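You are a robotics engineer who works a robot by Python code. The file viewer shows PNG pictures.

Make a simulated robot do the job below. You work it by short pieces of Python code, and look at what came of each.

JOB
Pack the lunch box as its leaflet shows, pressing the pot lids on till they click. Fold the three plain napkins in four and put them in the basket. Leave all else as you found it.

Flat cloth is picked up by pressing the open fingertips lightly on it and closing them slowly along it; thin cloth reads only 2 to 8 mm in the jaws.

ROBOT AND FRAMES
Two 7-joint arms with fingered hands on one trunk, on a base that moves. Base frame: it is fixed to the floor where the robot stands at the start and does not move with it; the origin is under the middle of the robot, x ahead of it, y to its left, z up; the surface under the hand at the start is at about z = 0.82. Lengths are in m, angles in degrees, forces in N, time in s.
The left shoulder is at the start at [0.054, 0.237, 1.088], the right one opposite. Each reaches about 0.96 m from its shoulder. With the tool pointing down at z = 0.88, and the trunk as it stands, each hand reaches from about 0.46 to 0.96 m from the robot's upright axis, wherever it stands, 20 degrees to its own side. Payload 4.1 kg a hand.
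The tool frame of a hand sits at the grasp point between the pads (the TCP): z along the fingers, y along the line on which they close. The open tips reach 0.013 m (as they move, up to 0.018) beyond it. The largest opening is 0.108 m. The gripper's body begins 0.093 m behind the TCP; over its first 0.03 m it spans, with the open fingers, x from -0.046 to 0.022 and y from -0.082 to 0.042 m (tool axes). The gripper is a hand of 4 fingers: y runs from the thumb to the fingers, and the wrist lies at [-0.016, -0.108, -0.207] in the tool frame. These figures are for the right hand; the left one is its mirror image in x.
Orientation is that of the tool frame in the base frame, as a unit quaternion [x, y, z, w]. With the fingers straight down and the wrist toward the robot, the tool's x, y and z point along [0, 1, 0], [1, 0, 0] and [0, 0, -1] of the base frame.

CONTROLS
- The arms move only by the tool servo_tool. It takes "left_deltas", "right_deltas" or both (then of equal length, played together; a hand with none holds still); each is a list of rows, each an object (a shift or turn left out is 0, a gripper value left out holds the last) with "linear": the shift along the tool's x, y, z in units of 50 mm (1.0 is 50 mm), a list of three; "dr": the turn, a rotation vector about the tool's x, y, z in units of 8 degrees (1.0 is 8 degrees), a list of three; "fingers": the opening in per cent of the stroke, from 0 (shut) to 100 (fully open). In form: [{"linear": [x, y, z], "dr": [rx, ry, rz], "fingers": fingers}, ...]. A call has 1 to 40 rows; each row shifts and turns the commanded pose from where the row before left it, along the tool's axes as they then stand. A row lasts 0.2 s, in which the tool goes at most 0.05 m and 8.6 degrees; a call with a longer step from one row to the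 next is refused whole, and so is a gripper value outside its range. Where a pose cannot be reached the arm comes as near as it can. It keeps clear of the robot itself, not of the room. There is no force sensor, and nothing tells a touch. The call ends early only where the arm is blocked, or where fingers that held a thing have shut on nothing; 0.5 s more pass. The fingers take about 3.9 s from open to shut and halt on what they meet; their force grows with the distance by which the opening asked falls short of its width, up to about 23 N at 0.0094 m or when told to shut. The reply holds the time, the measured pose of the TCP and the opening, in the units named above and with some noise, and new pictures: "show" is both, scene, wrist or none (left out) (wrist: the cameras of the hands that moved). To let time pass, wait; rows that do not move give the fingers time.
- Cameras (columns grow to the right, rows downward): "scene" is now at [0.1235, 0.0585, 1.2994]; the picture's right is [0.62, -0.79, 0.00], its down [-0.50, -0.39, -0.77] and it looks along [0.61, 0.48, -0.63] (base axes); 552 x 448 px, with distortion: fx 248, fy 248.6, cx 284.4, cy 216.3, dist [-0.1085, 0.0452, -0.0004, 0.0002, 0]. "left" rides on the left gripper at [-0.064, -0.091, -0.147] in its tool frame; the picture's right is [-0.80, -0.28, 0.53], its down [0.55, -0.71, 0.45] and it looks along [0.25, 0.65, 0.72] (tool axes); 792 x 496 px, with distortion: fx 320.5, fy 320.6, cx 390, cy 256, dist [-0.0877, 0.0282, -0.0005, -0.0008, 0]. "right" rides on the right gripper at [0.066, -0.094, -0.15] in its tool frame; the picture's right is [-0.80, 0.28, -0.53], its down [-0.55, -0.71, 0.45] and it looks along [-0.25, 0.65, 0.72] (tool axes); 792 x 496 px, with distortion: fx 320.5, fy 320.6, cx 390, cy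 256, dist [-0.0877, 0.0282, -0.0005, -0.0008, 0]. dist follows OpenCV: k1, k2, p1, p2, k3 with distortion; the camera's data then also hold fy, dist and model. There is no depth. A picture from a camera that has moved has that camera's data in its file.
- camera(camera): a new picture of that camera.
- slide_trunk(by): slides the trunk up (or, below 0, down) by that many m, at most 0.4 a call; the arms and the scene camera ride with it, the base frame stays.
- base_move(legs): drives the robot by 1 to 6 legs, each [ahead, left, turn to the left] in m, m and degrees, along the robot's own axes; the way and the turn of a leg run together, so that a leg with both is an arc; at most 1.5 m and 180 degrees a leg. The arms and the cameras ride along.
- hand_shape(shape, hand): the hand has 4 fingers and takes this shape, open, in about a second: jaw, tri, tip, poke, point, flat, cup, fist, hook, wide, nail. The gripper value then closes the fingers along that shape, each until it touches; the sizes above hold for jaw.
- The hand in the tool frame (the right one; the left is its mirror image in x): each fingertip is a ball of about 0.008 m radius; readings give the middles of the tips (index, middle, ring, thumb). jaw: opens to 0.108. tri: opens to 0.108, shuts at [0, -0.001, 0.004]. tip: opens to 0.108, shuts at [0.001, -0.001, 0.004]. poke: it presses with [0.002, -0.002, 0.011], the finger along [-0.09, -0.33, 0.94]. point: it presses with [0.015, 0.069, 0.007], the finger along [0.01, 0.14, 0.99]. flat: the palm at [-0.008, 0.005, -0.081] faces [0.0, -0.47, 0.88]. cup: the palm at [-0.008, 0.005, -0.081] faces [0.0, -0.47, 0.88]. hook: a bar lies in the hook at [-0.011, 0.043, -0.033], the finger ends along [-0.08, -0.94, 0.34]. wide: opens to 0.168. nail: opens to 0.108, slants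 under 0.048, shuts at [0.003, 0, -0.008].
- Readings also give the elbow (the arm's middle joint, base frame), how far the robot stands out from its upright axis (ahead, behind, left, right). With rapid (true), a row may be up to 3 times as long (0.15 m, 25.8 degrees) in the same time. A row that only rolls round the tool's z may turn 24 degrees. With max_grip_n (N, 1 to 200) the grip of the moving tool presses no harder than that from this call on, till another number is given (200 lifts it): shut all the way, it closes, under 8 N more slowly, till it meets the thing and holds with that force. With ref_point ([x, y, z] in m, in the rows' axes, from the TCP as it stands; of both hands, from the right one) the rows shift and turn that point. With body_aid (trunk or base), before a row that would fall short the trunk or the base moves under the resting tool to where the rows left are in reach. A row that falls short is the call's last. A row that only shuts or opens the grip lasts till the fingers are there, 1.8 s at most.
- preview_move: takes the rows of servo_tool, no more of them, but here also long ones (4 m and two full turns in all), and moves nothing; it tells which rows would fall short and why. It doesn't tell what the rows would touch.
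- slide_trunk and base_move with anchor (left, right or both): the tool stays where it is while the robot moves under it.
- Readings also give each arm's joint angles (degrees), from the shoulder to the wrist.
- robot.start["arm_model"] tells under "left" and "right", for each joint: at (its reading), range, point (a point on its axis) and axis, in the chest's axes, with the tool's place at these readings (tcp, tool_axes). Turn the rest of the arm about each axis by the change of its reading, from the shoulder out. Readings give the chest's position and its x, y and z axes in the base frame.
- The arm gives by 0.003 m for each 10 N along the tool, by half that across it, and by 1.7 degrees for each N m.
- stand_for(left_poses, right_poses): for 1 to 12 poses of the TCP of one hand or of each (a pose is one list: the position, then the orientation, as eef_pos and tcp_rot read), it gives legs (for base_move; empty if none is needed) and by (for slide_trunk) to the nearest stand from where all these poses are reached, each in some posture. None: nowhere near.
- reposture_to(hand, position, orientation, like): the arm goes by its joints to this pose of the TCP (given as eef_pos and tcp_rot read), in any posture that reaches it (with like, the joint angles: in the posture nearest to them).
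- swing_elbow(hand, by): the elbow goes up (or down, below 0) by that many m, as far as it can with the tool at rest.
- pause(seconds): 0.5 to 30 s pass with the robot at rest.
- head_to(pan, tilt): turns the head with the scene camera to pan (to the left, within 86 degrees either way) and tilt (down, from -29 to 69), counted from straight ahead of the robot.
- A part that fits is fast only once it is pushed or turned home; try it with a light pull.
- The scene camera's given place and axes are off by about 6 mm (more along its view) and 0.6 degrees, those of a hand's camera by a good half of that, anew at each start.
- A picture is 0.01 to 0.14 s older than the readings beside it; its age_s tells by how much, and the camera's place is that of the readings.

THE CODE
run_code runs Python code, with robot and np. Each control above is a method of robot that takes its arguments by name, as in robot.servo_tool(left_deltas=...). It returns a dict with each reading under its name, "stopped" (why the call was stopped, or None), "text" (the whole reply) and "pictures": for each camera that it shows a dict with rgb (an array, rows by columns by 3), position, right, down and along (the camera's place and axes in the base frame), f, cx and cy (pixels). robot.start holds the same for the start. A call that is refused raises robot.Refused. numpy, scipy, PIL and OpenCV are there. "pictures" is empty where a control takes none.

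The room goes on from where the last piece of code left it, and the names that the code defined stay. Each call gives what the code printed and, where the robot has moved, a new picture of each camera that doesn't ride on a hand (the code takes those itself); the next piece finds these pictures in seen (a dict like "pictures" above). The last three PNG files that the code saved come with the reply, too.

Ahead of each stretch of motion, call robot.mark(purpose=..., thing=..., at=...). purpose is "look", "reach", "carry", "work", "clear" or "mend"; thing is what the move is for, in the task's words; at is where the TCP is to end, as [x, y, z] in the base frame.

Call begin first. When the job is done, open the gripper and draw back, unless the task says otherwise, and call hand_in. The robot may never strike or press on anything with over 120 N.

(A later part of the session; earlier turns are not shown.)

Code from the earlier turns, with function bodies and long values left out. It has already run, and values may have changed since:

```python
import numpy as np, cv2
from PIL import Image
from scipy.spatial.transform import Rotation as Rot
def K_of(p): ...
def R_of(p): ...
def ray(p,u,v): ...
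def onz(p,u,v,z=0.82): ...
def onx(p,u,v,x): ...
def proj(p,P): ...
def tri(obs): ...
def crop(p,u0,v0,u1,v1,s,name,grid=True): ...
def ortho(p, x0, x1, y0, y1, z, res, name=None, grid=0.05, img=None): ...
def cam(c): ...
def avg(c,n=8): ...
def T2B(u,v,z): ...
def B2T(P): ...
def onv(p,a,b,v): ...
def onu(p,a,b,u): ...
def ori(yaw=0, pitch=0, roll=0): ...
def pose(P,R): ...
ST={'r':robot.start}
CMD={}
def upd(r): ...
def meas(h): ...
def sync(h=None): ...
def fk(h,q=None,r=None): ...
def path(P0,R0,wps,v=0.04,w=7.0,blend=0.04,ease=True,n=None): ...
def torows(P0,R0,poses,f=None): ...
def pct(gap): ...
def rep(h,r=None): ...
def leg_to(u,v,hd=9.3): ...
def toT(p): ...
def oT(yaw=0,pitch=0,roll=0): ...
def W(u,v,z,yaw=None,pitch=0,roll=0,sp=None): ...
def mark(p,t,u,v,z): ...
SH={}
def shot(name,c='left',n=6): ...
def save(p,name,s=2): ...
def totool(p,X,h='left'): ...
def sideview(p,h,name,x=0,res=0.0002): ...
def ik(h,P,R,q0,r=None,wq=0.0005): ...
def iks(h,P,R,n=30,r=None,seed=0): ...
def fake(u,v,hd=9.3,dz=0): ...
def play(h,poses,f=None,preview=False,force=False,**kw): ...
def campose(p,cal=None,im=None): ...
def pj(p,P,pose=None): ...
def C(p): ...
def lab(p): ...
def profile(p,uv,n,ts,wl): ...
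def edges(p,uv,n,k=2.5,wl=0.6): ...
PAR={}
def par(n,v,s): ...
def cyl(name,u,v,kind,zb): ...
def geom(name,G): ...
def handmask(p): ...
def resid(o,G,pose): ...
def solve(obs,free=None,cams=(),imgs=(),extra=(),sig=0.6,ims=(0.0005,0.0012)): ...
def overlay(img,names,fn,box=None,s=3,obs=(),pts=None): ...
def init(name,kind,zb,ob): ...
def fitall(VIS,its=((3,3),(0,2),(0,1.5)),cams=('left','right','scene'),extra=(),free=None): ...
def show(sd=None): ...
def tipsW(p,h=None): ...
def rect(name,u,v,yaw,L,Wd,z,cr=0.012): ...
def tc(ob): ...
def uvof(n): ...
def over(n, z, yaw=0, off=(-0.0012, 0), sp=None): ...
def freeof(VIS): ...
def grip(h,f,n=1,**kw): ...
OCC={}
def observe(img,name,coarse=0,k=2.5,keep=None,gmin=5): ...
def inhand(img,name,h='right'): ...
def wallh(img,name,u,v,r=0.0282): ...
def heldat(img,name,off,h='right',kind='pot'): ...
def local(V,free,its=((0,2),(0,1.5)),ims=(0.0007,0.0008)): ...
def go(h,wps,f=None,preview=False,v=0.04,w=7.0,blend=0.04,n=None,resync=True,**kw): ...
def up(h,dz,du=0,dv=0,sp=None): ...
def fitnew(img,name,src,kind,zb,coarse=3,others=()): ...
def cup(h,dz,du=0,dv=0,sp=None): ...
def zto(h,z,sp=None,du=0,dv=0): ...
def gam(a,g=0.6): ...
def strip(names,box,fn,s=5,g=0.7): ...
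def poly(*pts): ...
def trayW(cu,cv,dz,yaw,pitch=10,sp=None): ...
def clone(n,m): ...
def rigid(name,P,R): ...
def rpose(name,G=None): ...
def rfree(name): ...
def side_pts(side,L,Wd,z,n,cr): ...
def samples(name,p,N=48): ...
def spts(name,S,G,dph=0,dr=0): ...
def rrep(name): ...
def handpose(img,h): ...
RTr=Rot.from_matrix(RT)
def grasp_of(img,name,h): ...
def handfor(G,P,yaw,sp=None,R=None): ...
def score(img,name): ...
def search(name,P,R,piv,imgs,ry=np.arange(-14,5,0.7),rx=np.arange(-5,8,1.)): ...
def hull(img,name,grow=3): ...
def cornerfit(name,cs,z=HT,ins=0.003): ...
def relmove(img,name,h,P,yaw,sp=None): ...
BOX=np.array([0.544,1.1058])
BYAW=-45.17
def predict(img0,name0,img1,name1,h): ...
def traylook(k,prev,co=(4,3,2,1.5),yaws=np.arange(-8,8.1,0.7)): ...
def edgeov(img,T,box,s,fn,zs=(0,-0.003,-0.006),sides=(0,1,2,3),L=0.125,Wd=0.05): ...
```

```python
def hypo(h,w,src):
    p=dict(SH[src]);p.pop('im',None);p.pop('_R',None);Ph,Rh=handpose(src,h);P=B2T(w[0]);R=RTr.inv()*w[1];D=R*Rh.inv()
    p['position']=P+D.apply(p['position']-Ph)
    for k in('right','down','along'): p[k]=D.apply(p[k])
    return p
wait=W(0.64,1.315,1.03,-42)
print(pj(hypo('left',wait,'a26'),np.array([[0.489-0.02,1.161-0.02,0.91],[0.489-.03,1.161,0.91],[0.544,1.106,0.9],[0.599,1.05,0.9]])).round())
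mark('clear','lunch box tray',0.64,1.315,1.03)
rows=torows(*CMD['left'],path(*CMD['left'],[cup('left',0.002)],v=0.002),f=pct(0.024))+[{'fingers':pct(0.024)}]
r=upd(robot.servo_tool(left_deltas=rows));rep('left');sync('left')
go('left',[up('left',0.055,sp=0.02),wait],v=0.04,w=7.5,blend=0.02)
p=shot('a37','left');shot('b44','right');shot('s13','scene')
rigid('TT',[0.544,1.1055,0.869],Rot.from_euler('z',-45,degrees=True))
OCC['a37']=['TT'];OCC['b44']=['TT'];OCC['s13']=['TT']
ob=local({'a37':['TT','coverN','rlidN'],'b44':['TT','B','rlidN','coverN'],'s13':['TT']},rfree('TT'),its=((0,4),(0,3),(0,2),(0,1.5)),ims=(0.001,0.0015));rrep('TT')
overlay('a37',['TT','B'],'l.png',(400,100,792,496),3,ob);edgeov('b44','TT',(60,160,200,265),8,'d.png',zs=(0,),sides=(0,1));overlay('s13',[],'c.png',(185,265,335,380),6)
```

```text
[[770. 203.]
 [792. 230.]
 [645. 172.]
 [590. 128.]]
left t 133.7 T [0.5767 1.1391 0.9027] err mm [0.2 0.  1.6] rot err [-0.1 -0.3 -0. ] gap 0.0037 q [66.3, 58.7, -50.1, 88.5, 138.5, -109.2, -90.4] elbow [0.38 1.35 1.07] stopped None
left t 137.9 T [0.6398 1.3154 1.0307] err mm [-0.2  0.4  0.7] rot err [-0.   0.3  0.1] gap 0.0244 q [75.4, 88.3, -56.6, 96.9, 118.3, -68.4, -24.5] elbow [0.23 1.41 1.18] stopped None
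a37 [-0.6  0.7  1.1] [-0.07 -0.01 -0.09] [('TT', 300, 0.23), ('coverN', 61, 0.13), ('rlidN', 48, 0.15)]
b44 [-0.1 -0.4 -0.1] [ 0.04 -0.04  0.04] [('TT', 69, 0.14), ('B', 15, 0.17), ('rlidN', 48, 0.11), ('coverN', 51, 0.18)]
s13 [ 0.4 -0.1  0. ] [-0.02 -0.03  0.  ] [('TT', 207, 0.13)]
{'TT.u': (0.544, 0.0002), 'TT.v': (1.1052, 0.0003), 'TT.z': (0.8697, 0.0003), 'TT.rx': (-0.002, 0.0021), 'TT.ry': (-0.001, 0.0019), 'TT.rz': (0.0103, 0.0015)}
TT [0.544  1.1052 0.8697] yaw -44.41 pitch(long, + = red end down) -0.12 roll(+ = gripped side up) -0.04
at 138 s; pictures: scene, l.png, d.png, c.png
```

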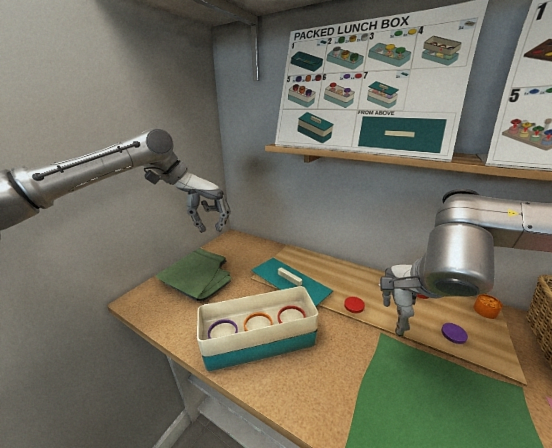

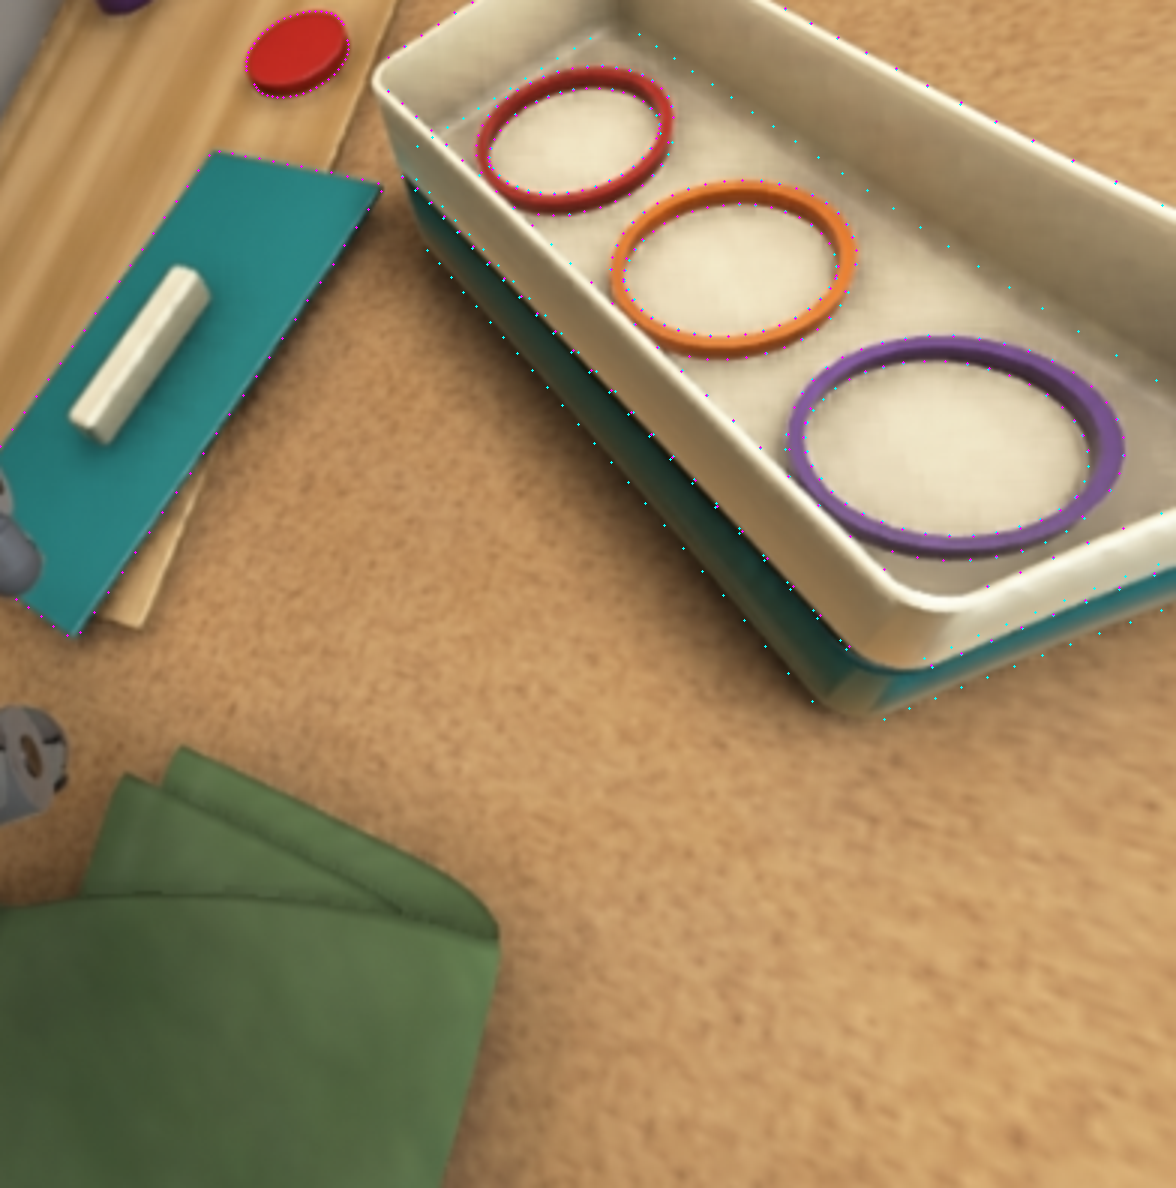

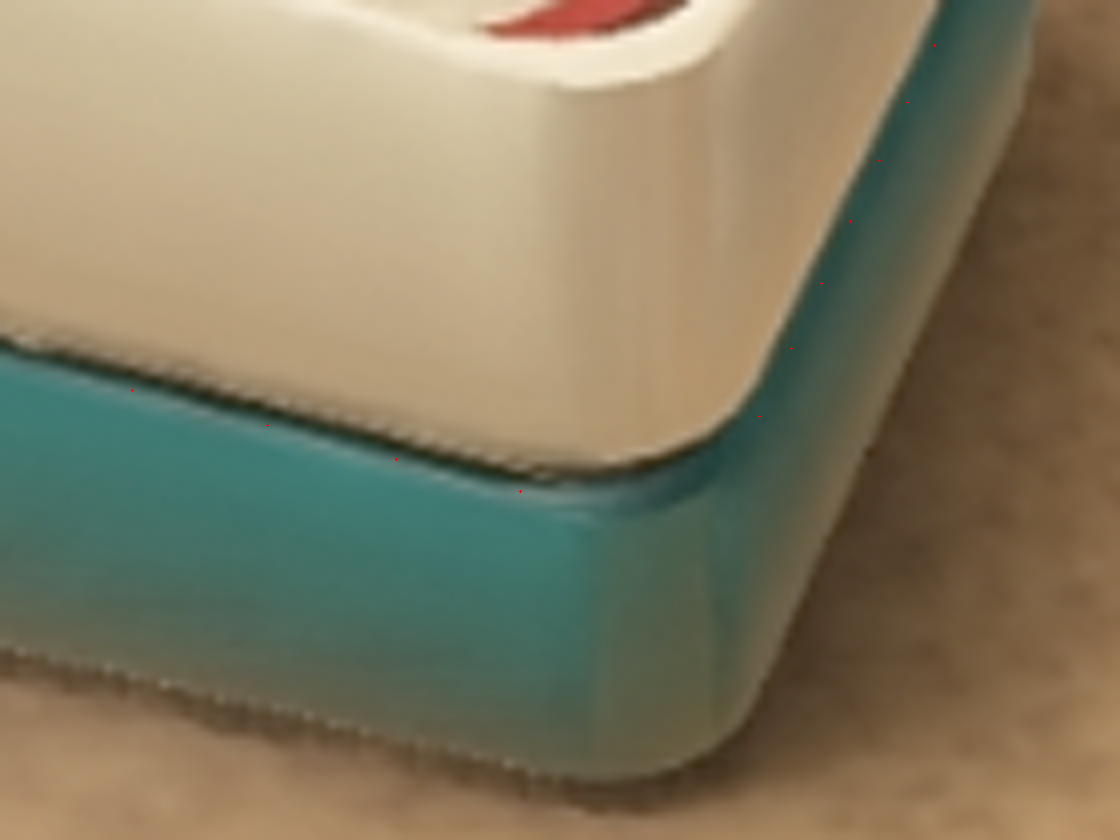

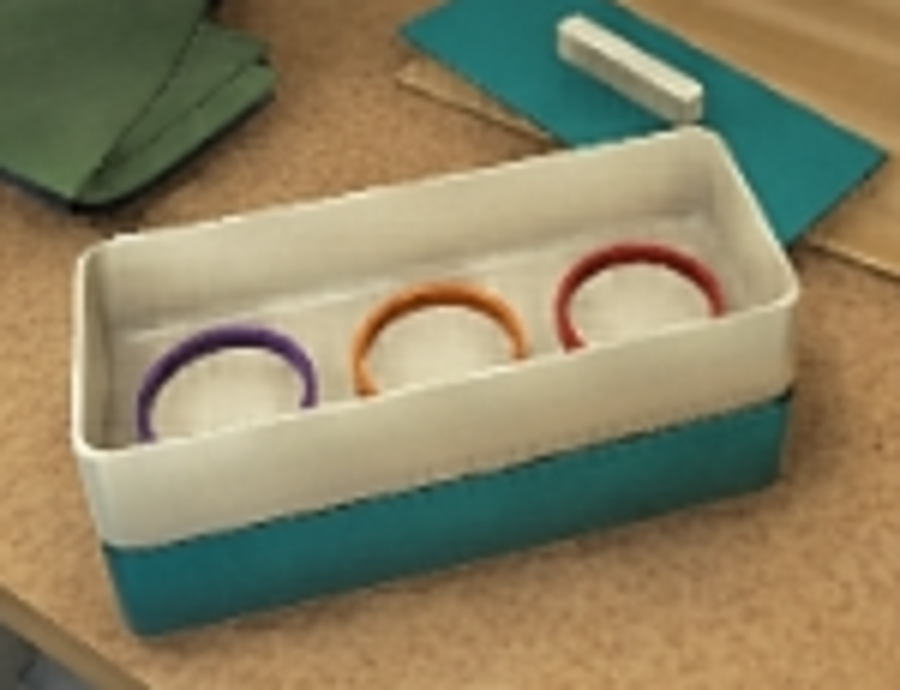

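```python
P,R=rpose('TT');par('tf2',P[2]+0.0029,0.001)
for n,x in(('pR',-0.078),('oR',0),('rR',0.078)): X=P+R.apply([x,0,0]);cyl(n,X[0],X[1],'tring','tf2');print(n,X.round(4))
mark('reach','purple pot',*uvof('purpleN'),0.8485)
go('right',[W(0.865,0.858,0.912,0),over('purpleN',0.878,off=(-0.0005,0.0),sp=0.03)],v=0.045)
p=shot('b45','right');ob=fitnew('b45','p45','purpleN','pot','board',coarse=4)
print('board back',[onz(C('b45'),u,v,0.8255).round(4) for u,v in[(300,230)]])
overlay('b45',['p45','rlidN'],'r.png',(100,100,560,496),3,ob,pts=tipsW(p))
```

```text
pR [0.4883 1.1598 0.8695]
oR [0.544  1.1052 0.8697]
rR [0.5997 1.0507 0.8698]
right t 139.8 T [0.8947 0.8593 0.8768] err mm [ 0.2  0.4 -1.2] rot err [-0.2  0.5 -0.1] gap 0.0634 q [91.8, 36.0, -83.6, 61.1, -110.9, 64.6, -118.9] elbow [0.6  0.57 1.14] stopped None
b45 [ 0. -0.  0.] [-0. -0. -0.] [('p45', 37, 0.06)]
{'p45.u': (0.8944, 0.0001), 'p45.v': (0.8594, 0.0001)}
board back [array([0.9505, 0.9287, 0.8255])]
at 140 s; pictures: scene, r.png
```

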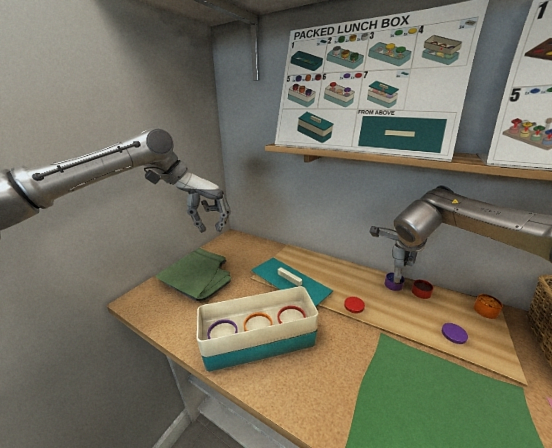

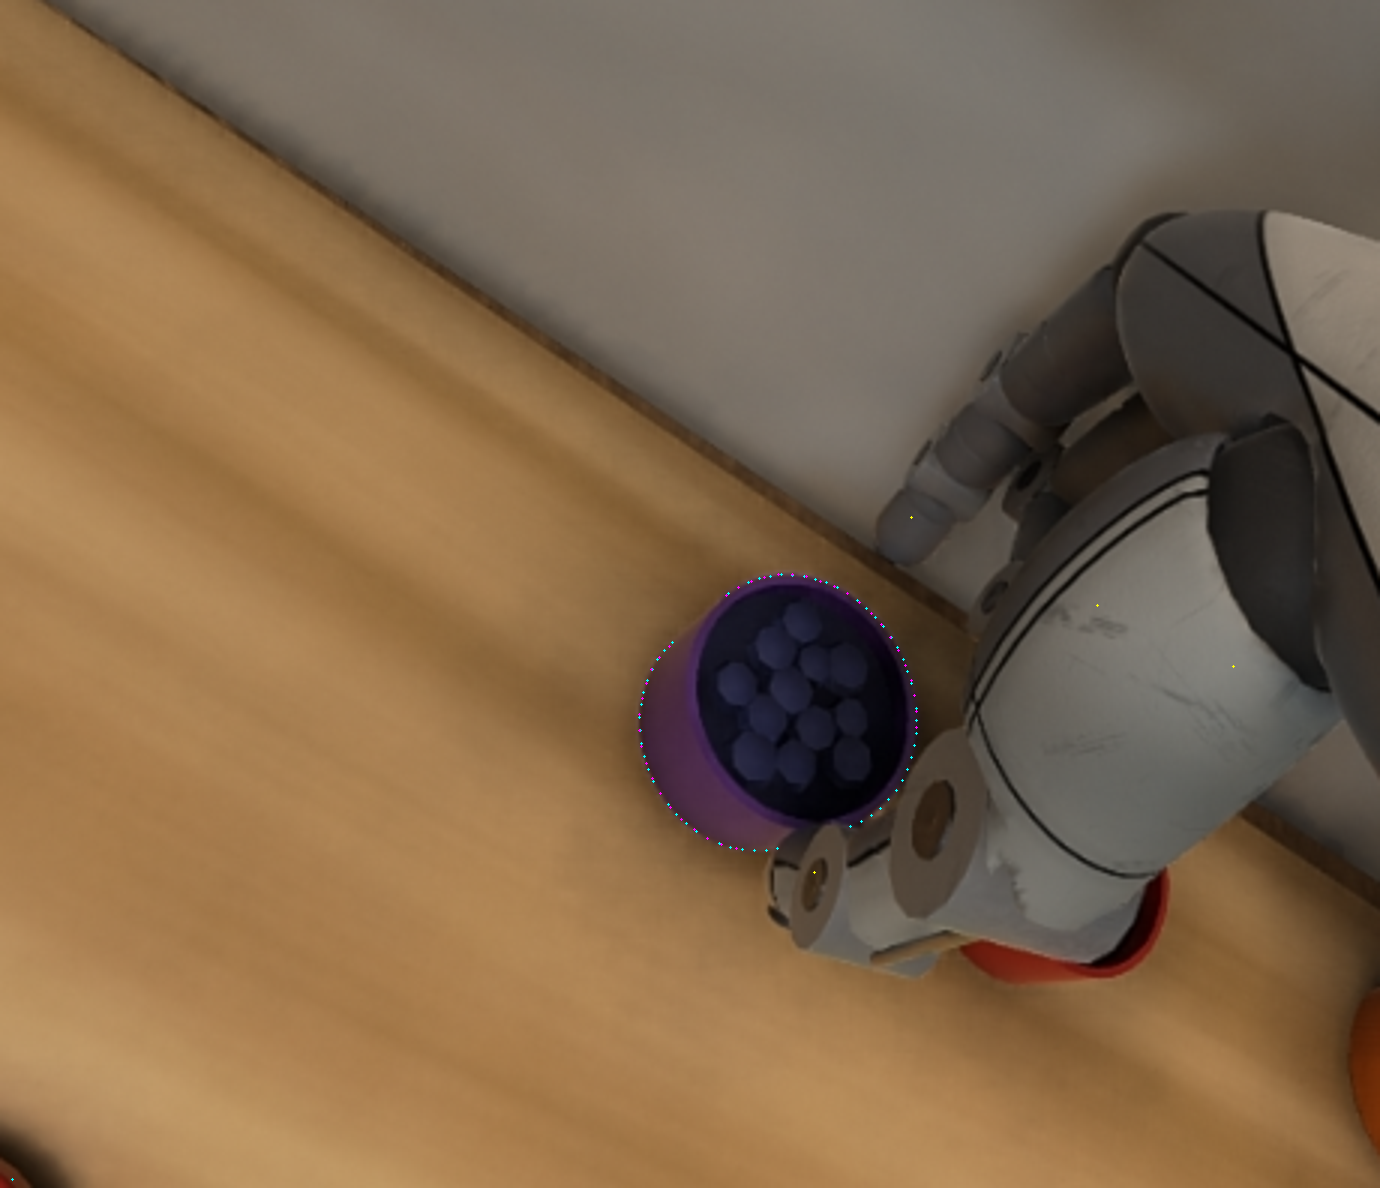

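```python
def pick(name,kind,z,yaw,k,off=(-0.0005,-0.0015),force=8,v=0.013):
    go('right',[over(name,z,yaw,off=off)],v=v)
    grip('right',0,max_grip_n=force)
    shot(f'b{k}','right');fitnew(f'b{k}',f'h{k}',name,kind,'board');O=inhand(f'b{k}',f'h{k}');print('in hand',O.round(4));return O
def hover(k,O,kind,target,extraR=(),extraL=('coverN',)):
    b,a,hn=f'b{k}',f'al{k}',f'h{k}'
    shot(b,'right');shot(a,'left');print(heldat(b,hn,O,kind=kind).round(4))
    OCC[b]=[hn];OCC[a]=[hn];SH[a]['im']=SH['a37']['im'].copy()
    uv=pj(SH[a],np.array([PAR[hn+'.u'],PAR[hn+'.v'],PAR[hn+'z']]))[0].astype(int)
    ob=local({b:[target,hn]+list(extraR),a:[target,hn]+list(extraL)},[hn+'.u',hn+'.v',hn+'z'],ims=(0.0008,0.001))
    d=uvof(target)-uvof(hn);print('d',d.round(4))
    u0=int(np.clip(uv[0]-100,0,612));v0=int(np.clip(uv[1]-90,0,316))
    A=overlay(b,[target,hn],None,(270,250,450,430),4,ob);B=overlay(a,[target,hn],None,(u0,v0,u0+180,v0+180),4,ob)
    Image.fromarray(np.hstack([A,B])).save('c.png');return d,PAR[hn+'z']
OFF=pick('p45','pot',0.8495,0,46)
mark('carry','purple pot',*uvof('pR'),0.897)
go('right',[cup('right',0.05,sp=0.02),W(0.74,0.93,0.965,1),W(0.53,1.125,0.965,2),over('pR',0.947,2,off=OFF[:2],sp=0.03)],v=0.047,blend=0.025,resync=False)
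d,hz=hover(47,OFF,'pot','pR')
```

```text
right t 140.8 T [0.8967 0.8596 0.8504] err mm [ 0.8 -0.3  0.9] rot err [ 0.3 -0.2 -0.1] gap 0.0634 q [90.0, 35.3, -84.5, 61.3, -113.1, 62.2, -116.8] elbow [0.6  0.57 1.13] stopped None
right t 142.3 T [0.8966 0.8595 0.8506] err mm [ 0.7 -0.4  1.1] rot err [ 0.3 -0.2 -0.1] gap 0.0484 q [90.0, 35.3, -84.5, 61.3, -113.1, 62.2, -116.8] elbow [0.6  0.57 1.13] stopped None
[[0.0001, 0.0287, 0.0042], [-0.0089, -0.0045, -0.0588], [-0.0269, -0.008, -0.0652], [-0.0027, -0.0348, 0.0029]]
b46 [ 0. -0. -0.] [ 0.  0. -0.] [('h46', 26, 0.12)]
{'h46.u': (0.8943, 0.0002), 'h46.v': (0.8595, 0.0002)}
in hand [-0.0001 -0.0024  0.0251]
Traceback (most recent call last):
  File "code70", line 18, in <module>
    go('right',[cup('right',0.05,sp=0.02),W(0.74,0.93,0.965,1),W(0.53,1.125,0.965,2),over('pR',0.947,2,off=OFF[:2],sp=0.03)],v=0.047,blend=0.025,resync=False)
    ~~^^^^^^^^^^^^^^^^^^^^^^^^^^^^^^^^^^^^^^^^^^^^^^^^^^^^^^^^^^^^^^^^^^^^^^^^^^^^^^^^^^^^^^^^^^^^^^^^^^^^^^^^^^^^^^^^^^^^^^^^^^^^^^^^^^^^^^^^^^^^^^^^^^^^^^^^
  File "code31", line 4, in go
    return play(h,path(*CMD[h],wps,v=v,w=w,blend=blend,n=n),f,preview,**kw)
  File "code16", line 6, in play
    if 'fall short' in pv['text'] and not force: raise RuntimeError(pv['text'])
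                                                 ^^^^^^^^^^^^^^^^^^^^^^^^^^^^^^
RuntimeError: right hand would fall short: row 16 (row 16: the arm would meet the robot's body; short by 0.017 m and 0.0 degrees; another posture of the arm reaches the last pose; with body_aid the robot looks for a place from which the rows are in reach)
right fingertips at the last pose, as now bent (base frame): [[0.325, 1.229, 0.941], [0.294, 1.213, 1.003], [0.293, 1.195, 1.011], [0.263, 1.213, 0.942]]
at 142 s; pictures: scene
```

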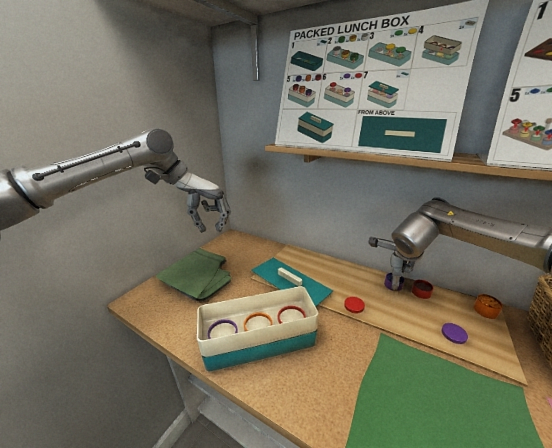

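```python
def both(wl,wr,v=0.04,w=7.0,blend=0.03,fl=None,fr=None,preview=False,n=None,resync=True,**kw):
    if resync: sync()
    if n is None: n=max(len(path(*CMD['left'],wl,v=v,w=w,blend=blend)),len(path(*CMD['right'],wr,v=v,w=w,blend=blend)))
    pl=path(*CMD['left'],wl,v=v,w=w,blend=blend,n=n);pr=path(*CMD['right'],wr,v=v,w=w,blend=blend,n=n)
    return play2(pl,pr,fl,fr,preview,**kw)
def play2(pl,pr,fl=None,fr=None,preview=False,**kw):
    rl=torows(*CMD['left'],pl,fl);rr=torows(*CMD['right'],pr,fr)
    pv=robot.preview_move(left_deltas=rl,right_deltas=rr)
    if preview: print(pv['text'].split('\n')[0:2]); return pv
    if 'fall short' in pv['text']: raise RuntimeError(pv['text'])
    r=upd(robot.servo_tool(left_deltas=rl,right_deltas=rr,**kw));CMD['left']=pl[-1];CMD['right']=pr[-1];rep('left');rep('right')
    if r['stopped']: print(r['text']);sync();raise RuntimeError('stopped')
    return r
def wr(yaw,z=0.947): return [cup('right',0.05,sp=0.02),W(0.74,0.93,0.965,yaw/2),W(0.53,1.125,z+0.015,yaw),over('pR',z,yaw,off=OFF[:2],sp=0.03),over('pR',0.895,yaw,off=OFF[:2],sp=0.03)]
sync('left')
for yaw in(2,-8,12): print(yaw);both([cup('left',0)],wr(yaw),v=0.047,preview=True,resync=False)
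print('left moved');both([cup('left',0.03,0.06,0.03)],wr(2),v=0.047,preview=True,resync=False)
print('left moved more');both([cup('left',0.0,0.12,0.05)],wr(2),v=0.047,preview=True,resync=False)
```

```text
2
['every row is in reach', 'left fingertips at the last pose, as now bent (base frame): [[0.431, 1.382, 1.027], [0.44, 1.399, 1.027], [0.428, 1.427, 1.091], [0.402, 1.413, 1.028]]']
-8
["right hand would fall short: row 14, 15 (row 14: the arm would meet the robot's body; short by 0.012 m and 0.0 degrees; no clear posture reaches the last pose from here; it does with the base 0.071 m ahead and 0.071 to the left; it does with the tool turned by [0.0, 15.0, 0.0] degrees about the base axes; with body_aid the robot looks for a place from which the rows are in reach)", 'left fingertips at the last pose, as now bent (base frame): [[0.431, 1.382, 1.027], [0.44, 1.399, 1.027], [0.428, 1.427, 1.091], [0.402, 1.413, 1.028]]']
12
['every row is in reach', 'left fingertips at the last pose, as now bent (base frame): [[0.431, 1.382, 1.027], [0.44, 1.399, 1.027], [0.428, 1.427, 1.091], [0.402, 1.413, 1.028]]']
left moved
['every row is in reach', 'left fingertips at the last pose, as now bent (base frame): [[0.486, 1.422, 1.057], [0.495, 1.439, 1.057], [0.482, 1.467, 1.121], [0.456, 1.453, 1.058]]']
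left moved more
['every row is in reach', 'left fingertips at the last pose, as now bent (base frame): [[0.541, 1.452, 1.026], [0.551, 1.469, 1.026], [0.538, 1.497, 1.09], [0.512, 1.483, 1.027]]']
at 142 s; pictures: scene
```

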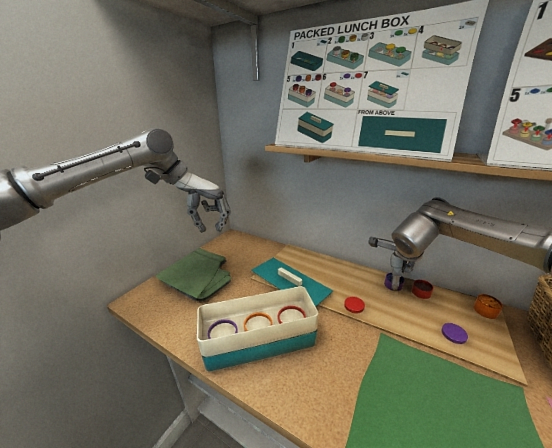

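```python
go('right',[cup('right',0.05,sp=0.02),W(0.74,0.93,0.96,4),W(0.53,1.125,0.96,9),over('pR',0.947,9,off=OFF[:2],sp=0.03)],v=0.047,blend=0.025,resync=False)
d,hz=hover(47,OFF,'pot','pR')
```

```text
right t 146.3 T [0.4899 1.1602 0.9448] err mm [-0.8 -0.1 -2.2] rot err [ 0.1 -0.2 -0.3] gap 0.0474 q [112.9, 0.0, -74.1, 77.2, -109.9, 92.9, -78.8] elbow [0.51 0.82 1.21] stopped None
[0.4876 1.1598 0.9197]
b47 [ 0.6 -0.5  0.3] [-0.02 -0.01 -0.  ] [('pR', 36, 0.22), ('h47', 25, 0.1)]
al47 [-0.6 -0.2  0.8] [0.01 0.01 0.03] [('pR', 50, 0.22), ('h47', 37, 0.19), ('coverN', 61, 0.14)]
{'h47.u': (0.4881, 0.0002), 'h47.v': (1.1595, 0.0002), 'h47z': (0.9199, 0.0004)}
d [0.0002 0.0003]
at 146 s; pictures: scene, c.png
```

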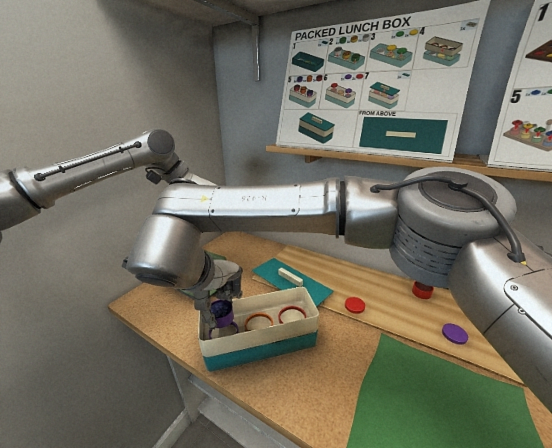

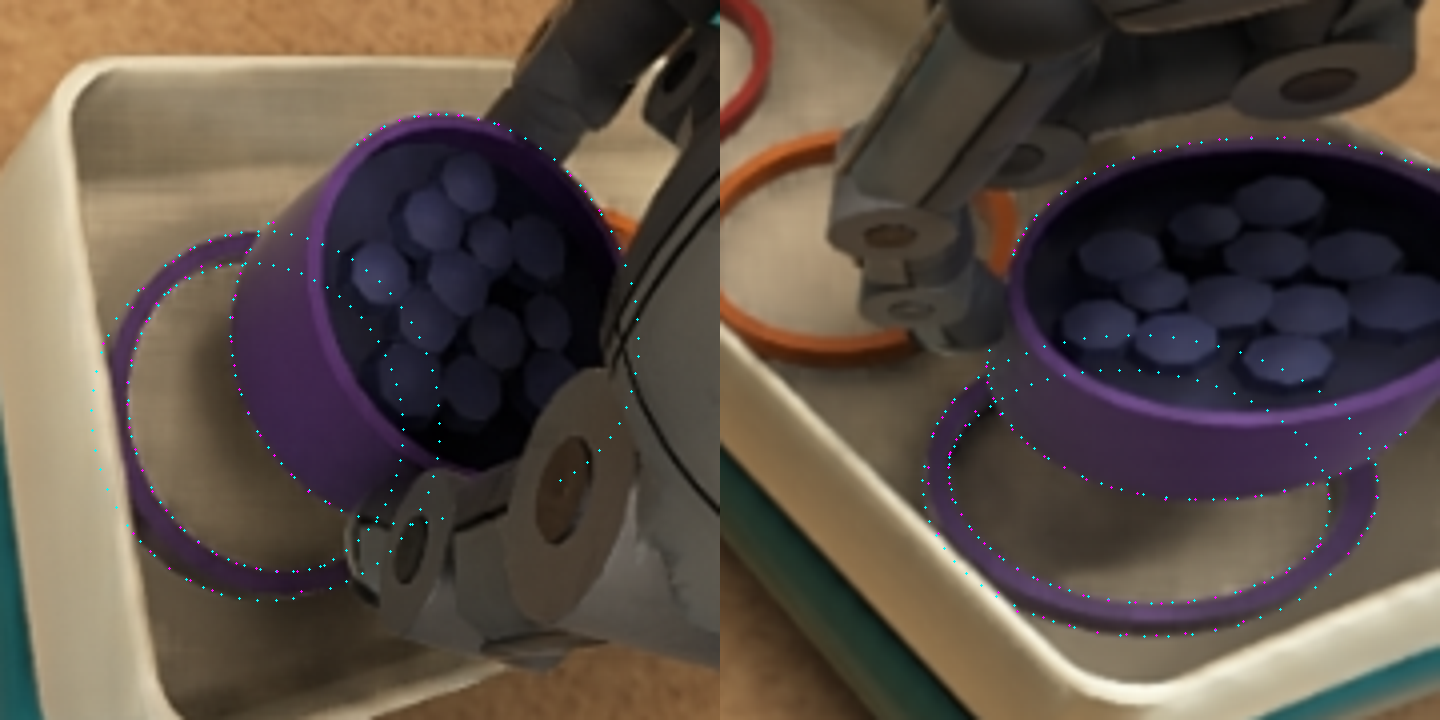

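```python
def lower(k,O,kind,target,d,hz,floor,slow=0.013):
    go('right',[up('right',-0.015,d[0],d[1],sp=0.016),up('right',floor+slow-hz,d[0],d[1],sp=0.014),up('right',floor-0.0008-hz,d[0],d[1],sp=0.007)],blend=0.003)
    b,a,hn=f'b{k}',f'al{k}',f'h{k}';shot(b,'right');shot(a,'left');SH[a]['im']=SH['a37']['im'].copy();X=heldat(b,hn,O,kind=kind);print('held at',X.round(4),'target',uvof(target).round(4),floor)
    uv=pj(SH[a],X)[0].astype(int);u0=int(np.clip(uv[0]-90,0,612));v0=int(np.clip(uv[1]-100,0,316))
    A=overlay(b,[hn],None,(270,250,450,430),4);B=overlay(a,[hn],None,(u0,v0,u0+180,v0+180),4)
    Image.fromarray(np.hstack([A,B])).save('c.png')
lower(48,OFF,'pot','pR',d,hz,PAR['tf2'])
```

```text
right t 148.0 T [0.4905 1.16   0.8984] err mm [ 0.4 -0.5  1.7] rot err [ 0.1 -0.1  0.2] gap 0.0474 q [110.2, -1.8, -78.1, 77.7, -112.0, 89.9, -76.0] elbow [0.51 0.83 1.18] stopped None
held at [0.4882 1.1596 0.8733] target [0.4883 1.1598] 0.8725759253750704
at 148 s; pictures: scene, c.png
```

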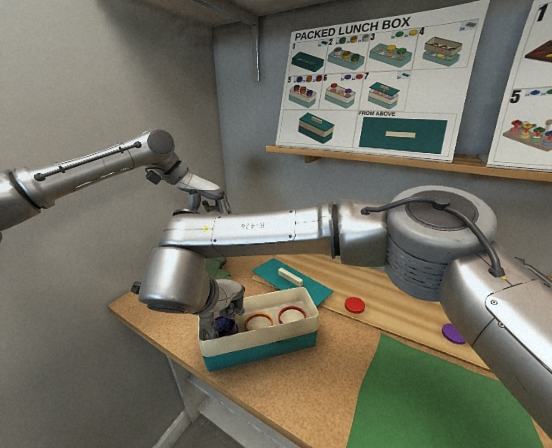

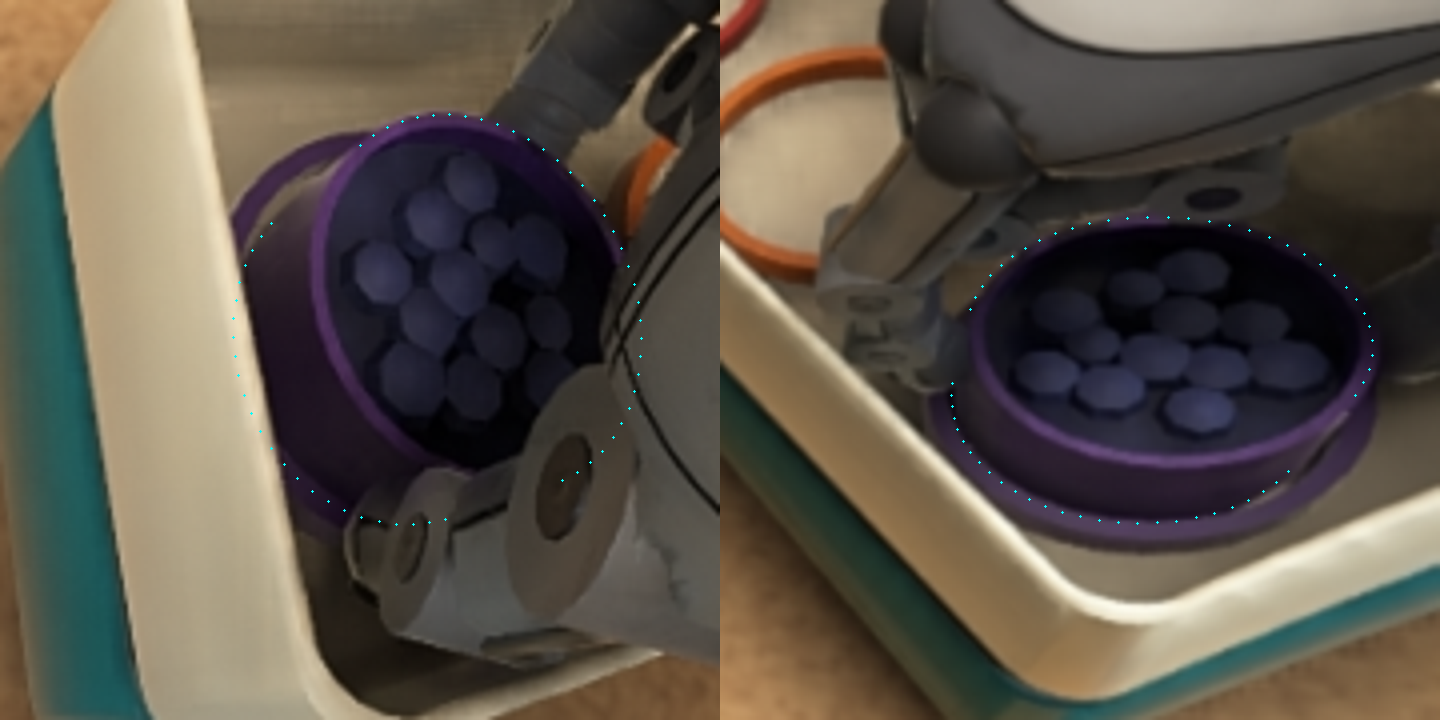

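```python
mark('clear','purple pot',0.49,1.16,0.95)
grip('right',pct(0.061))
cyl('oG',0.888,0.620,'big','board')
mark('reach','orange pot',*uvof('oG'),0.857)
go('right',[cup('right',0.056,sp=0.022),W(0.62,0.99,0.955,6),W(0.86,0.65,0.92,0),over('oG',0.888,off=(-0.0005,0.0),sp=0.03)],blend=0.025,v=0.047,resync=False)
p=shot('b49','right');shot('al49','left');ob=fitnew('b49','o49','oG','big','board',coarse=12)
cyl('rG',0.892,0.78,'pot','board');ob+=fitnew('b49','r49','rG','pot','board',coarse=10)
overlay('b49',['o49','r49'],'r.png',(0,100,560,496),2,ob,pts=tipsW(p));overlay('al49',[],'l.png',(500,80,792,360),3)
```

```text
right t 149.5 T [0.491  1.1599 0.8964] err mm [ 0.9 -0.5 -0.3] rot err [ 0.1 -0.1  0.2] gap 0.0633 q [110.0, -1.9, -78.3, 77.8, -112.1, 89.8, -75.8] elbow [0.51 0.83 1.18] stopped None
[[0.0003, 0.037, 0.0048], [-0.0091, -0.0038, -0.0511], [-0.0275, -0.0081, -0.0612], [-0.0027, -0.0398, 0.0027]]
right t 153.8 T [0.8924 0.6216 0.8898] err mm [4.4 1.1 1.8] rot err [ 0.1 -0.1  0.4] gap 0.0633 q [85.0, 65.3, -83.4, 77.5, -105.6, 55.7, -132.2] elbow [0.54 0.38 1.16] stopped None
b49 [-0. -0. -0.] [ 0.  0. -0.] [('o49', 39, 0.08)]
{'o49.u': (0.8967, 0.0001), 'o49.v': (0.6219, 0.0002)}
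b49 [-0. -0. -0.] [-0.  0. -0.] [('r49', 48, 0.18)]
{'r49.u': (0.8969, 0.0001), 'r49.v': (0.7811, 0.0001)}
at 154 s; pictures: scene, r.png, l.png
```

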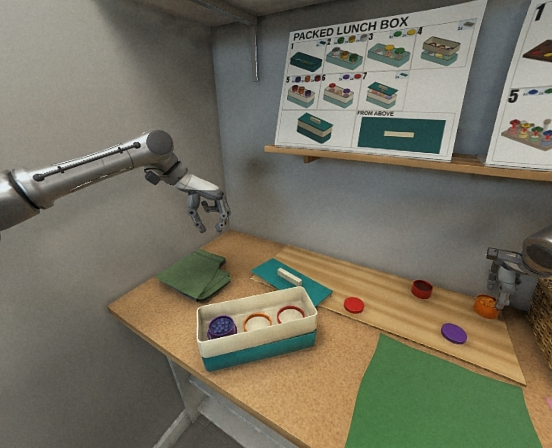

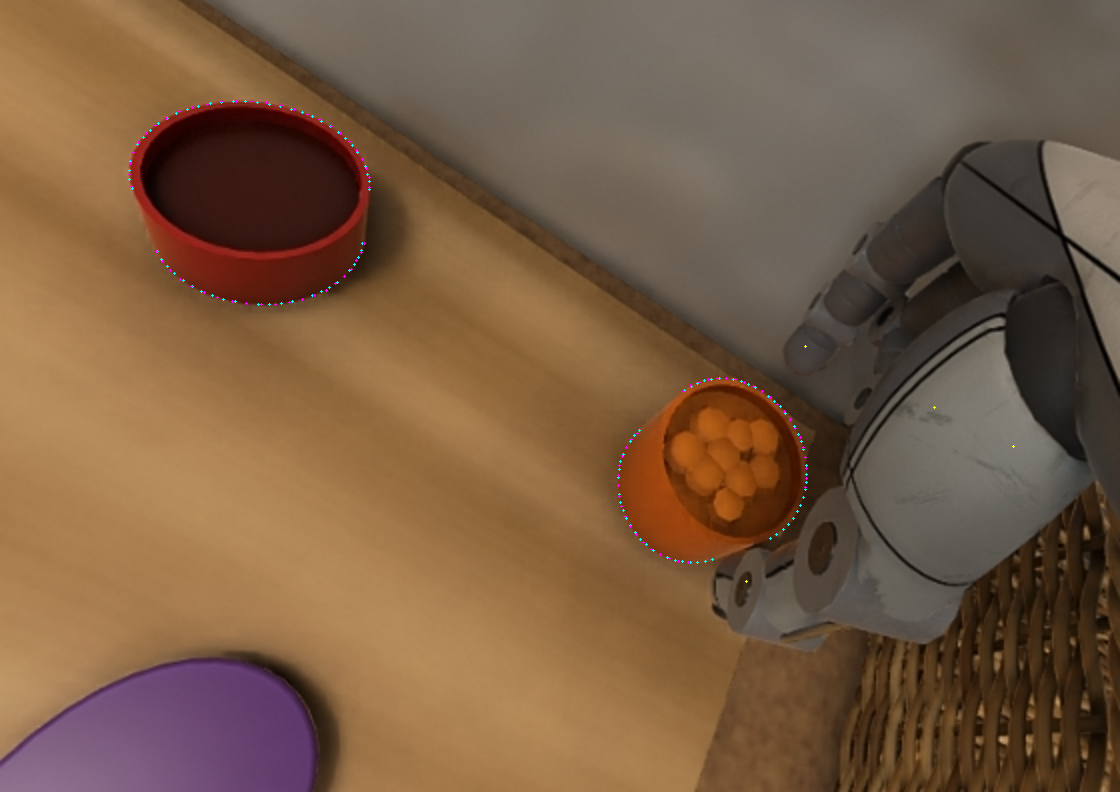

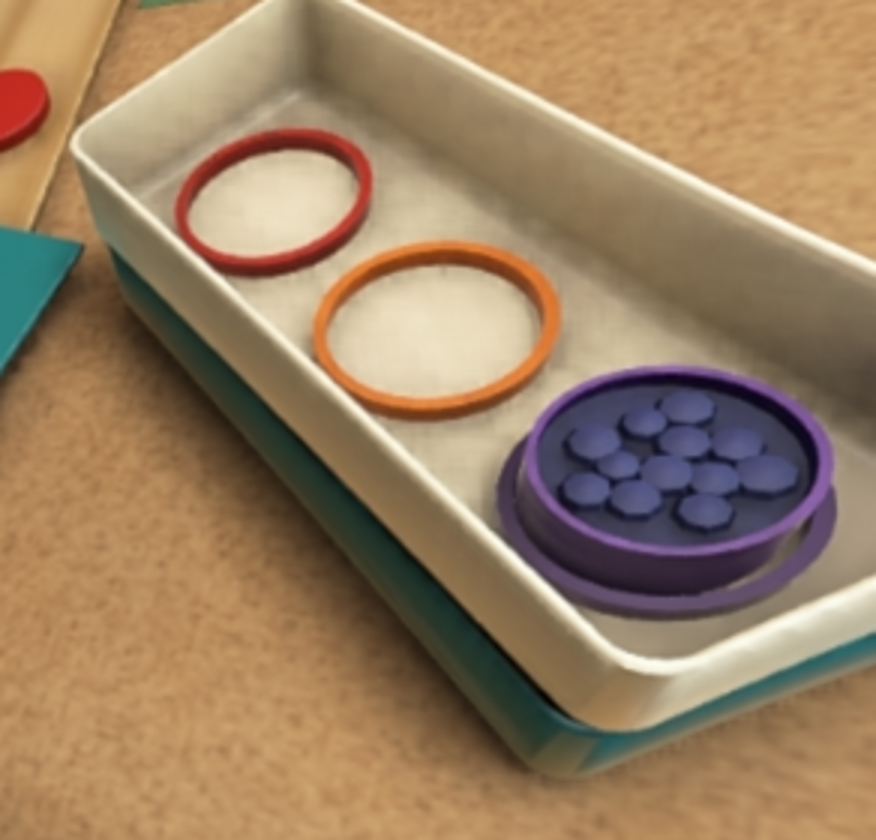

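```python
OFF=pick('o49','big',0.857,0,50,off=(-0.0005,0.0))
mark('carry','orange pot',*uvof('oR'),0.904)
go('right',[cup('right',0.05,sp=0.02),W(0.78,0.76,0.955,2),W(0.58,1.07,0.968,5),over('oR',0.955,5,off=OFF[:2],sp=0.03)],v=0.047,blend=0.025,resync=False)
d,hz=hover(51,OFF,'big','oR')
```

```text
right t 155.0 T [0.8961 0.6225 0.8566] err mm [-0.6  0.  -0.4] rot err [ 0.  -0.2 -0.2] gap 0.0633 q [82.6, 63.5, -84.1, 76.3, -107.9, 53.6, -130.3] elbow [0.55 0.38 1.14] stopped None
right t 156.5 T [0.896  0.6229 0.8571] err mm [-0.6  0.5  0.1] rot err [-0.  -0.  -0.2] gap 0.0476 q [82.6, 63.5, -84.0, 76.2, -107.9, 53.6, -130.3] elbow [0.55 0.39 1.14] stopped None
[[-0.0005, 0.0299, 0.0055], [-0.0087, -0.0044, -0.0575], [-0.0271, -0.0079, -0.0652], [-0.0027, -0.0344, 0.0024]]
b50 [ 0. -0. -0.] [-0.  0.  0.] [('h50', 25, 0.05)]
{'h50.u': (0.8948, 0.0002), 'h50.v': (0.6221, 0.0002)}
in hand [-0.0007 -0.0013  0.0316]
right t 160.6 T [0.5452 1.107  0.9533] err mm [-0.   1.  -1.7] rot err [0.  0.  0.1] gap 0.0483 q [112.5, 9.5, -78.3, 82.8, -106.7, 90.4, -78.3] elbow [0.54 0.77 1.23] stopped None
[0.544  1.1062 0.9217]
b51 [ 0.4 -1.3 -0.2] [-0.02 -0.01 -0.01] [('oR', 42, 0.21), ('h51', 24, 0.15)]
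al51 [-0.1 -0.4  1. ] [0.   0.04 0.04] [('oR', 57, 0.22), ('h51', 33, 0.56), ('coverN', 61, 0.16)]
{'h51.u': (0.5445, 0.0002), 'h51.v': (1.1047, 0.0002), 'h51z': (0.9205, 0.0004)}
d [-0.0005  0.0006]
at 161 s; pictures: scene, c.png
```

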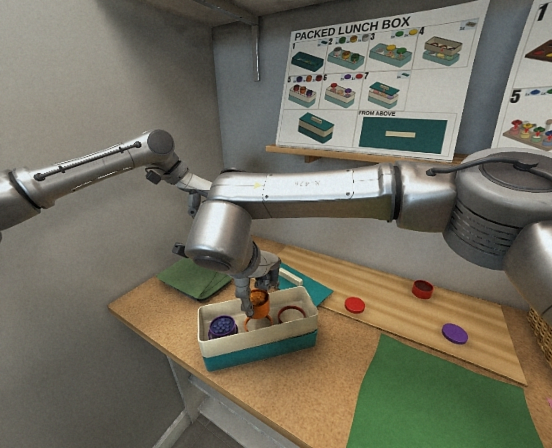

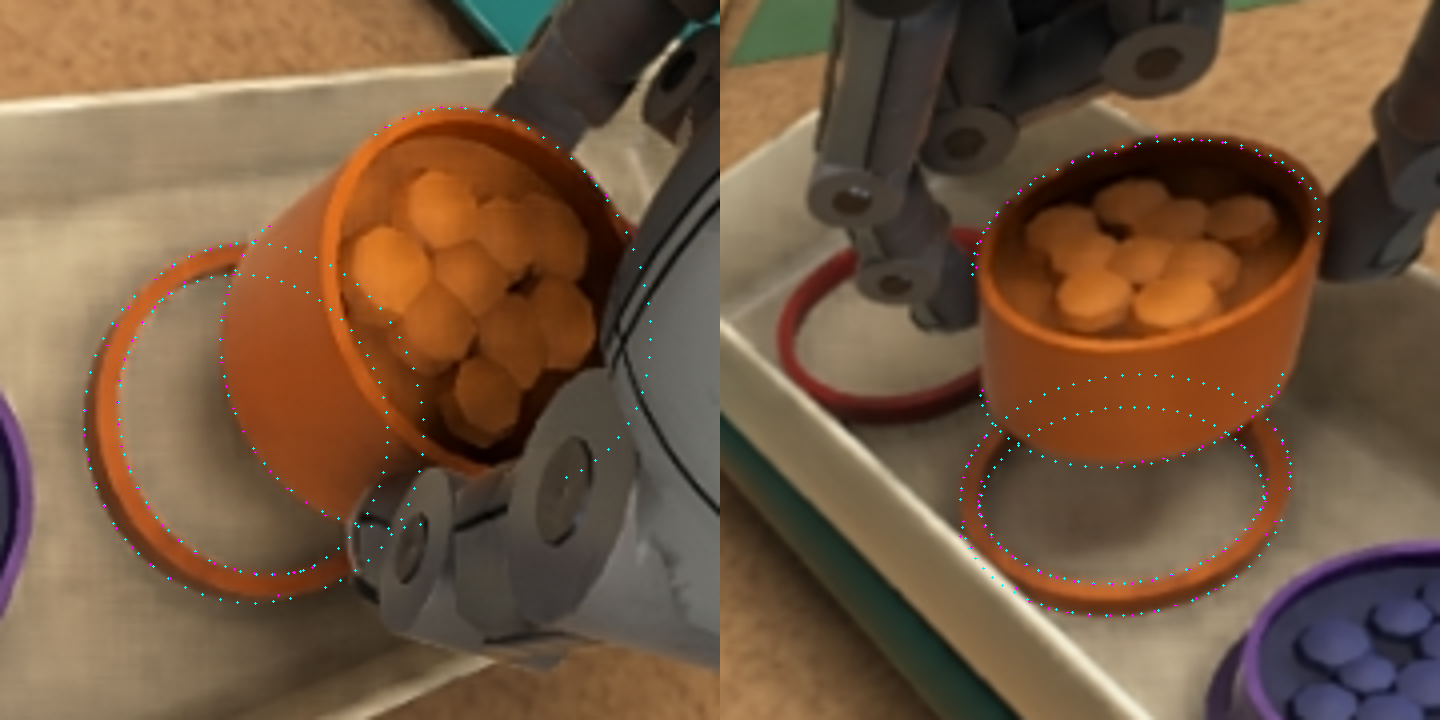

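```python
lower(52,OFF,'big','oR',d,0.9212,PAR['tf2'])
```

```text
right t 162.3 T [0.5448 1.108  0.9043] err mm [0.1 0.4 0.4] rot err [ 0.  -0.2  0. ] gap 0.0483 q [109.3, 7.3, -81.6, 83.4, -109.8, 88.0, -75.2] elbow [0.54 0.78 1.2 ] stopped None
held at [0.5437 1.1072 0.8727] target [0.544  1.1052] 0.8725759253750704
at 162 s; pictures: scene, c.png
```

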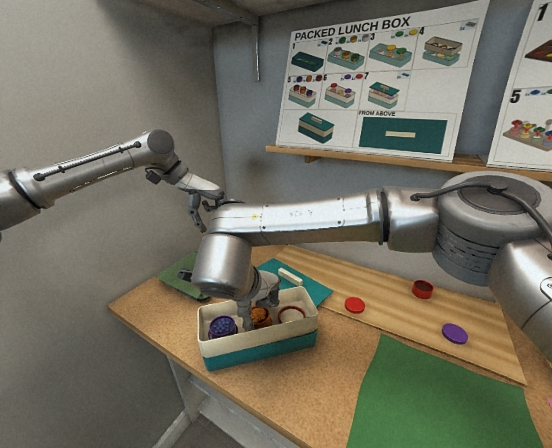

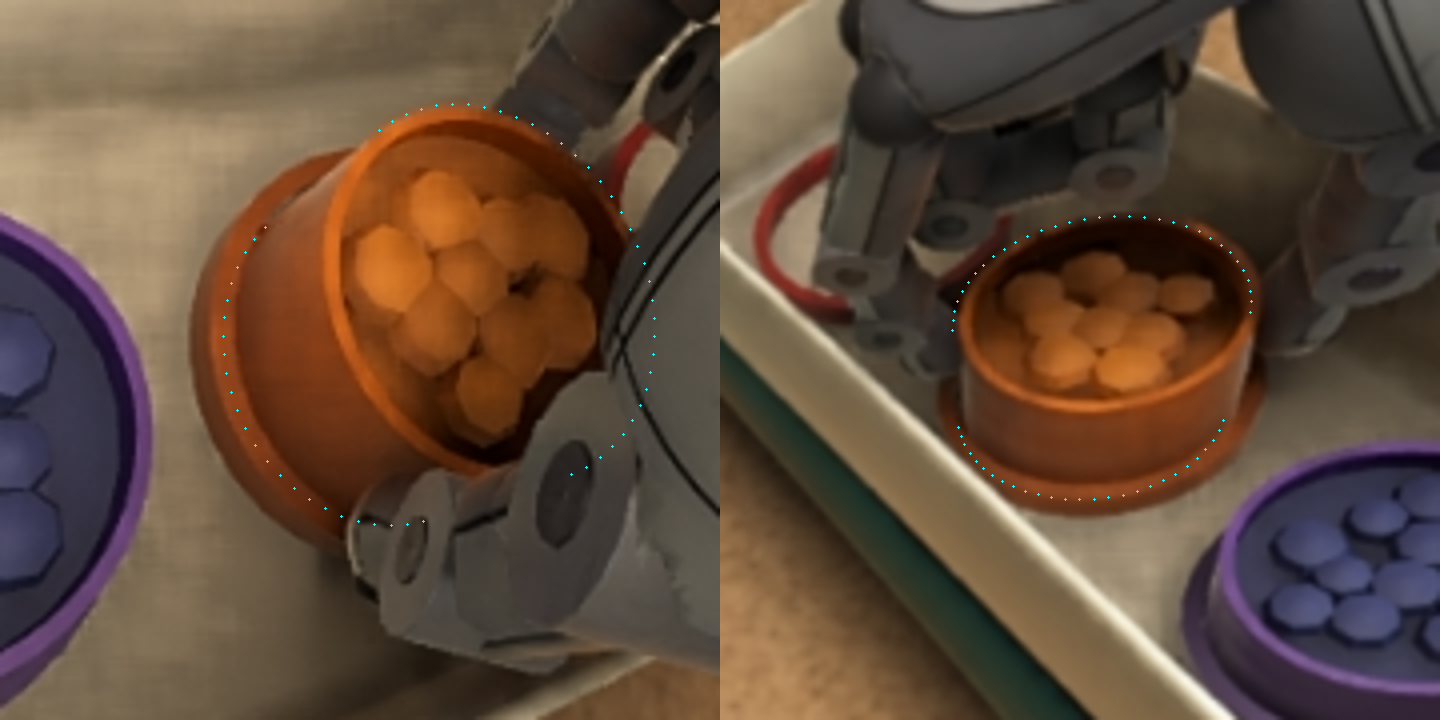

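```python
mark('clear','orange pot',0.545,1.108,0.96)
grip('right',pct(0.061))
mark('reach','red pot',*uvof('r49'),0.85)
go('right',[cup('right',0.052,sp=0.022),W(0.66,0.99,0.955,4),W(0.865,0.795,0.915,0),over('r49',0.879,off=(-0.0005,0.002),sp=0.03)],blend=0.025,v=0.047,resync=False)
p=shot('b53','right');shot('al53','left');ob=fitnew('b53','r53','r49','pot','board',coarse=5)
overlay('b53',['r53'],'r.png',(100,100,560,496),2,ob,pts=tipsW(p));overlay('al53',[],'l.png',(500,80,792,360),3)
```

```text
right t 163.8 T [0.5446 1.1081 0.904 ] err mm [-0.1  0.4  0.1] rot err [0. 0. 0.] gap 0.0625 q [109.3, 7.3, -81.6, 83.4, -109.8, 88.0, -75.1] elbow [0.54 0.78 1.2 ] stopped None
[[-0.0001, 0.0379, 0.0039], [-0.0088, -0.0044, -0.0521], [-0.0269, -0.0076, -0.0603], [-0.0038, -0.0386, 0.0032]]
right t 167.3 T [0.8945 0.7805 0.8808] err mm [-0.4 -1.1  1.8] rot err [0.2 0.  0.1] gap 0.0624 q [90.3, 46.7, -84.9, 70.0, -110.1, 61.7, -120.1] elbow [0.59 0.5  1.15] stopped None
b53 [ 0.  0. -0.] [ 0.  0. -0.] [('r53', 38, 0.23)]
{'r53.u': (0.8969, 0.0002), 'r53.v': (0.7804, 0.0002)}
at 167 s; pictures: scene, r.png, l.png
```

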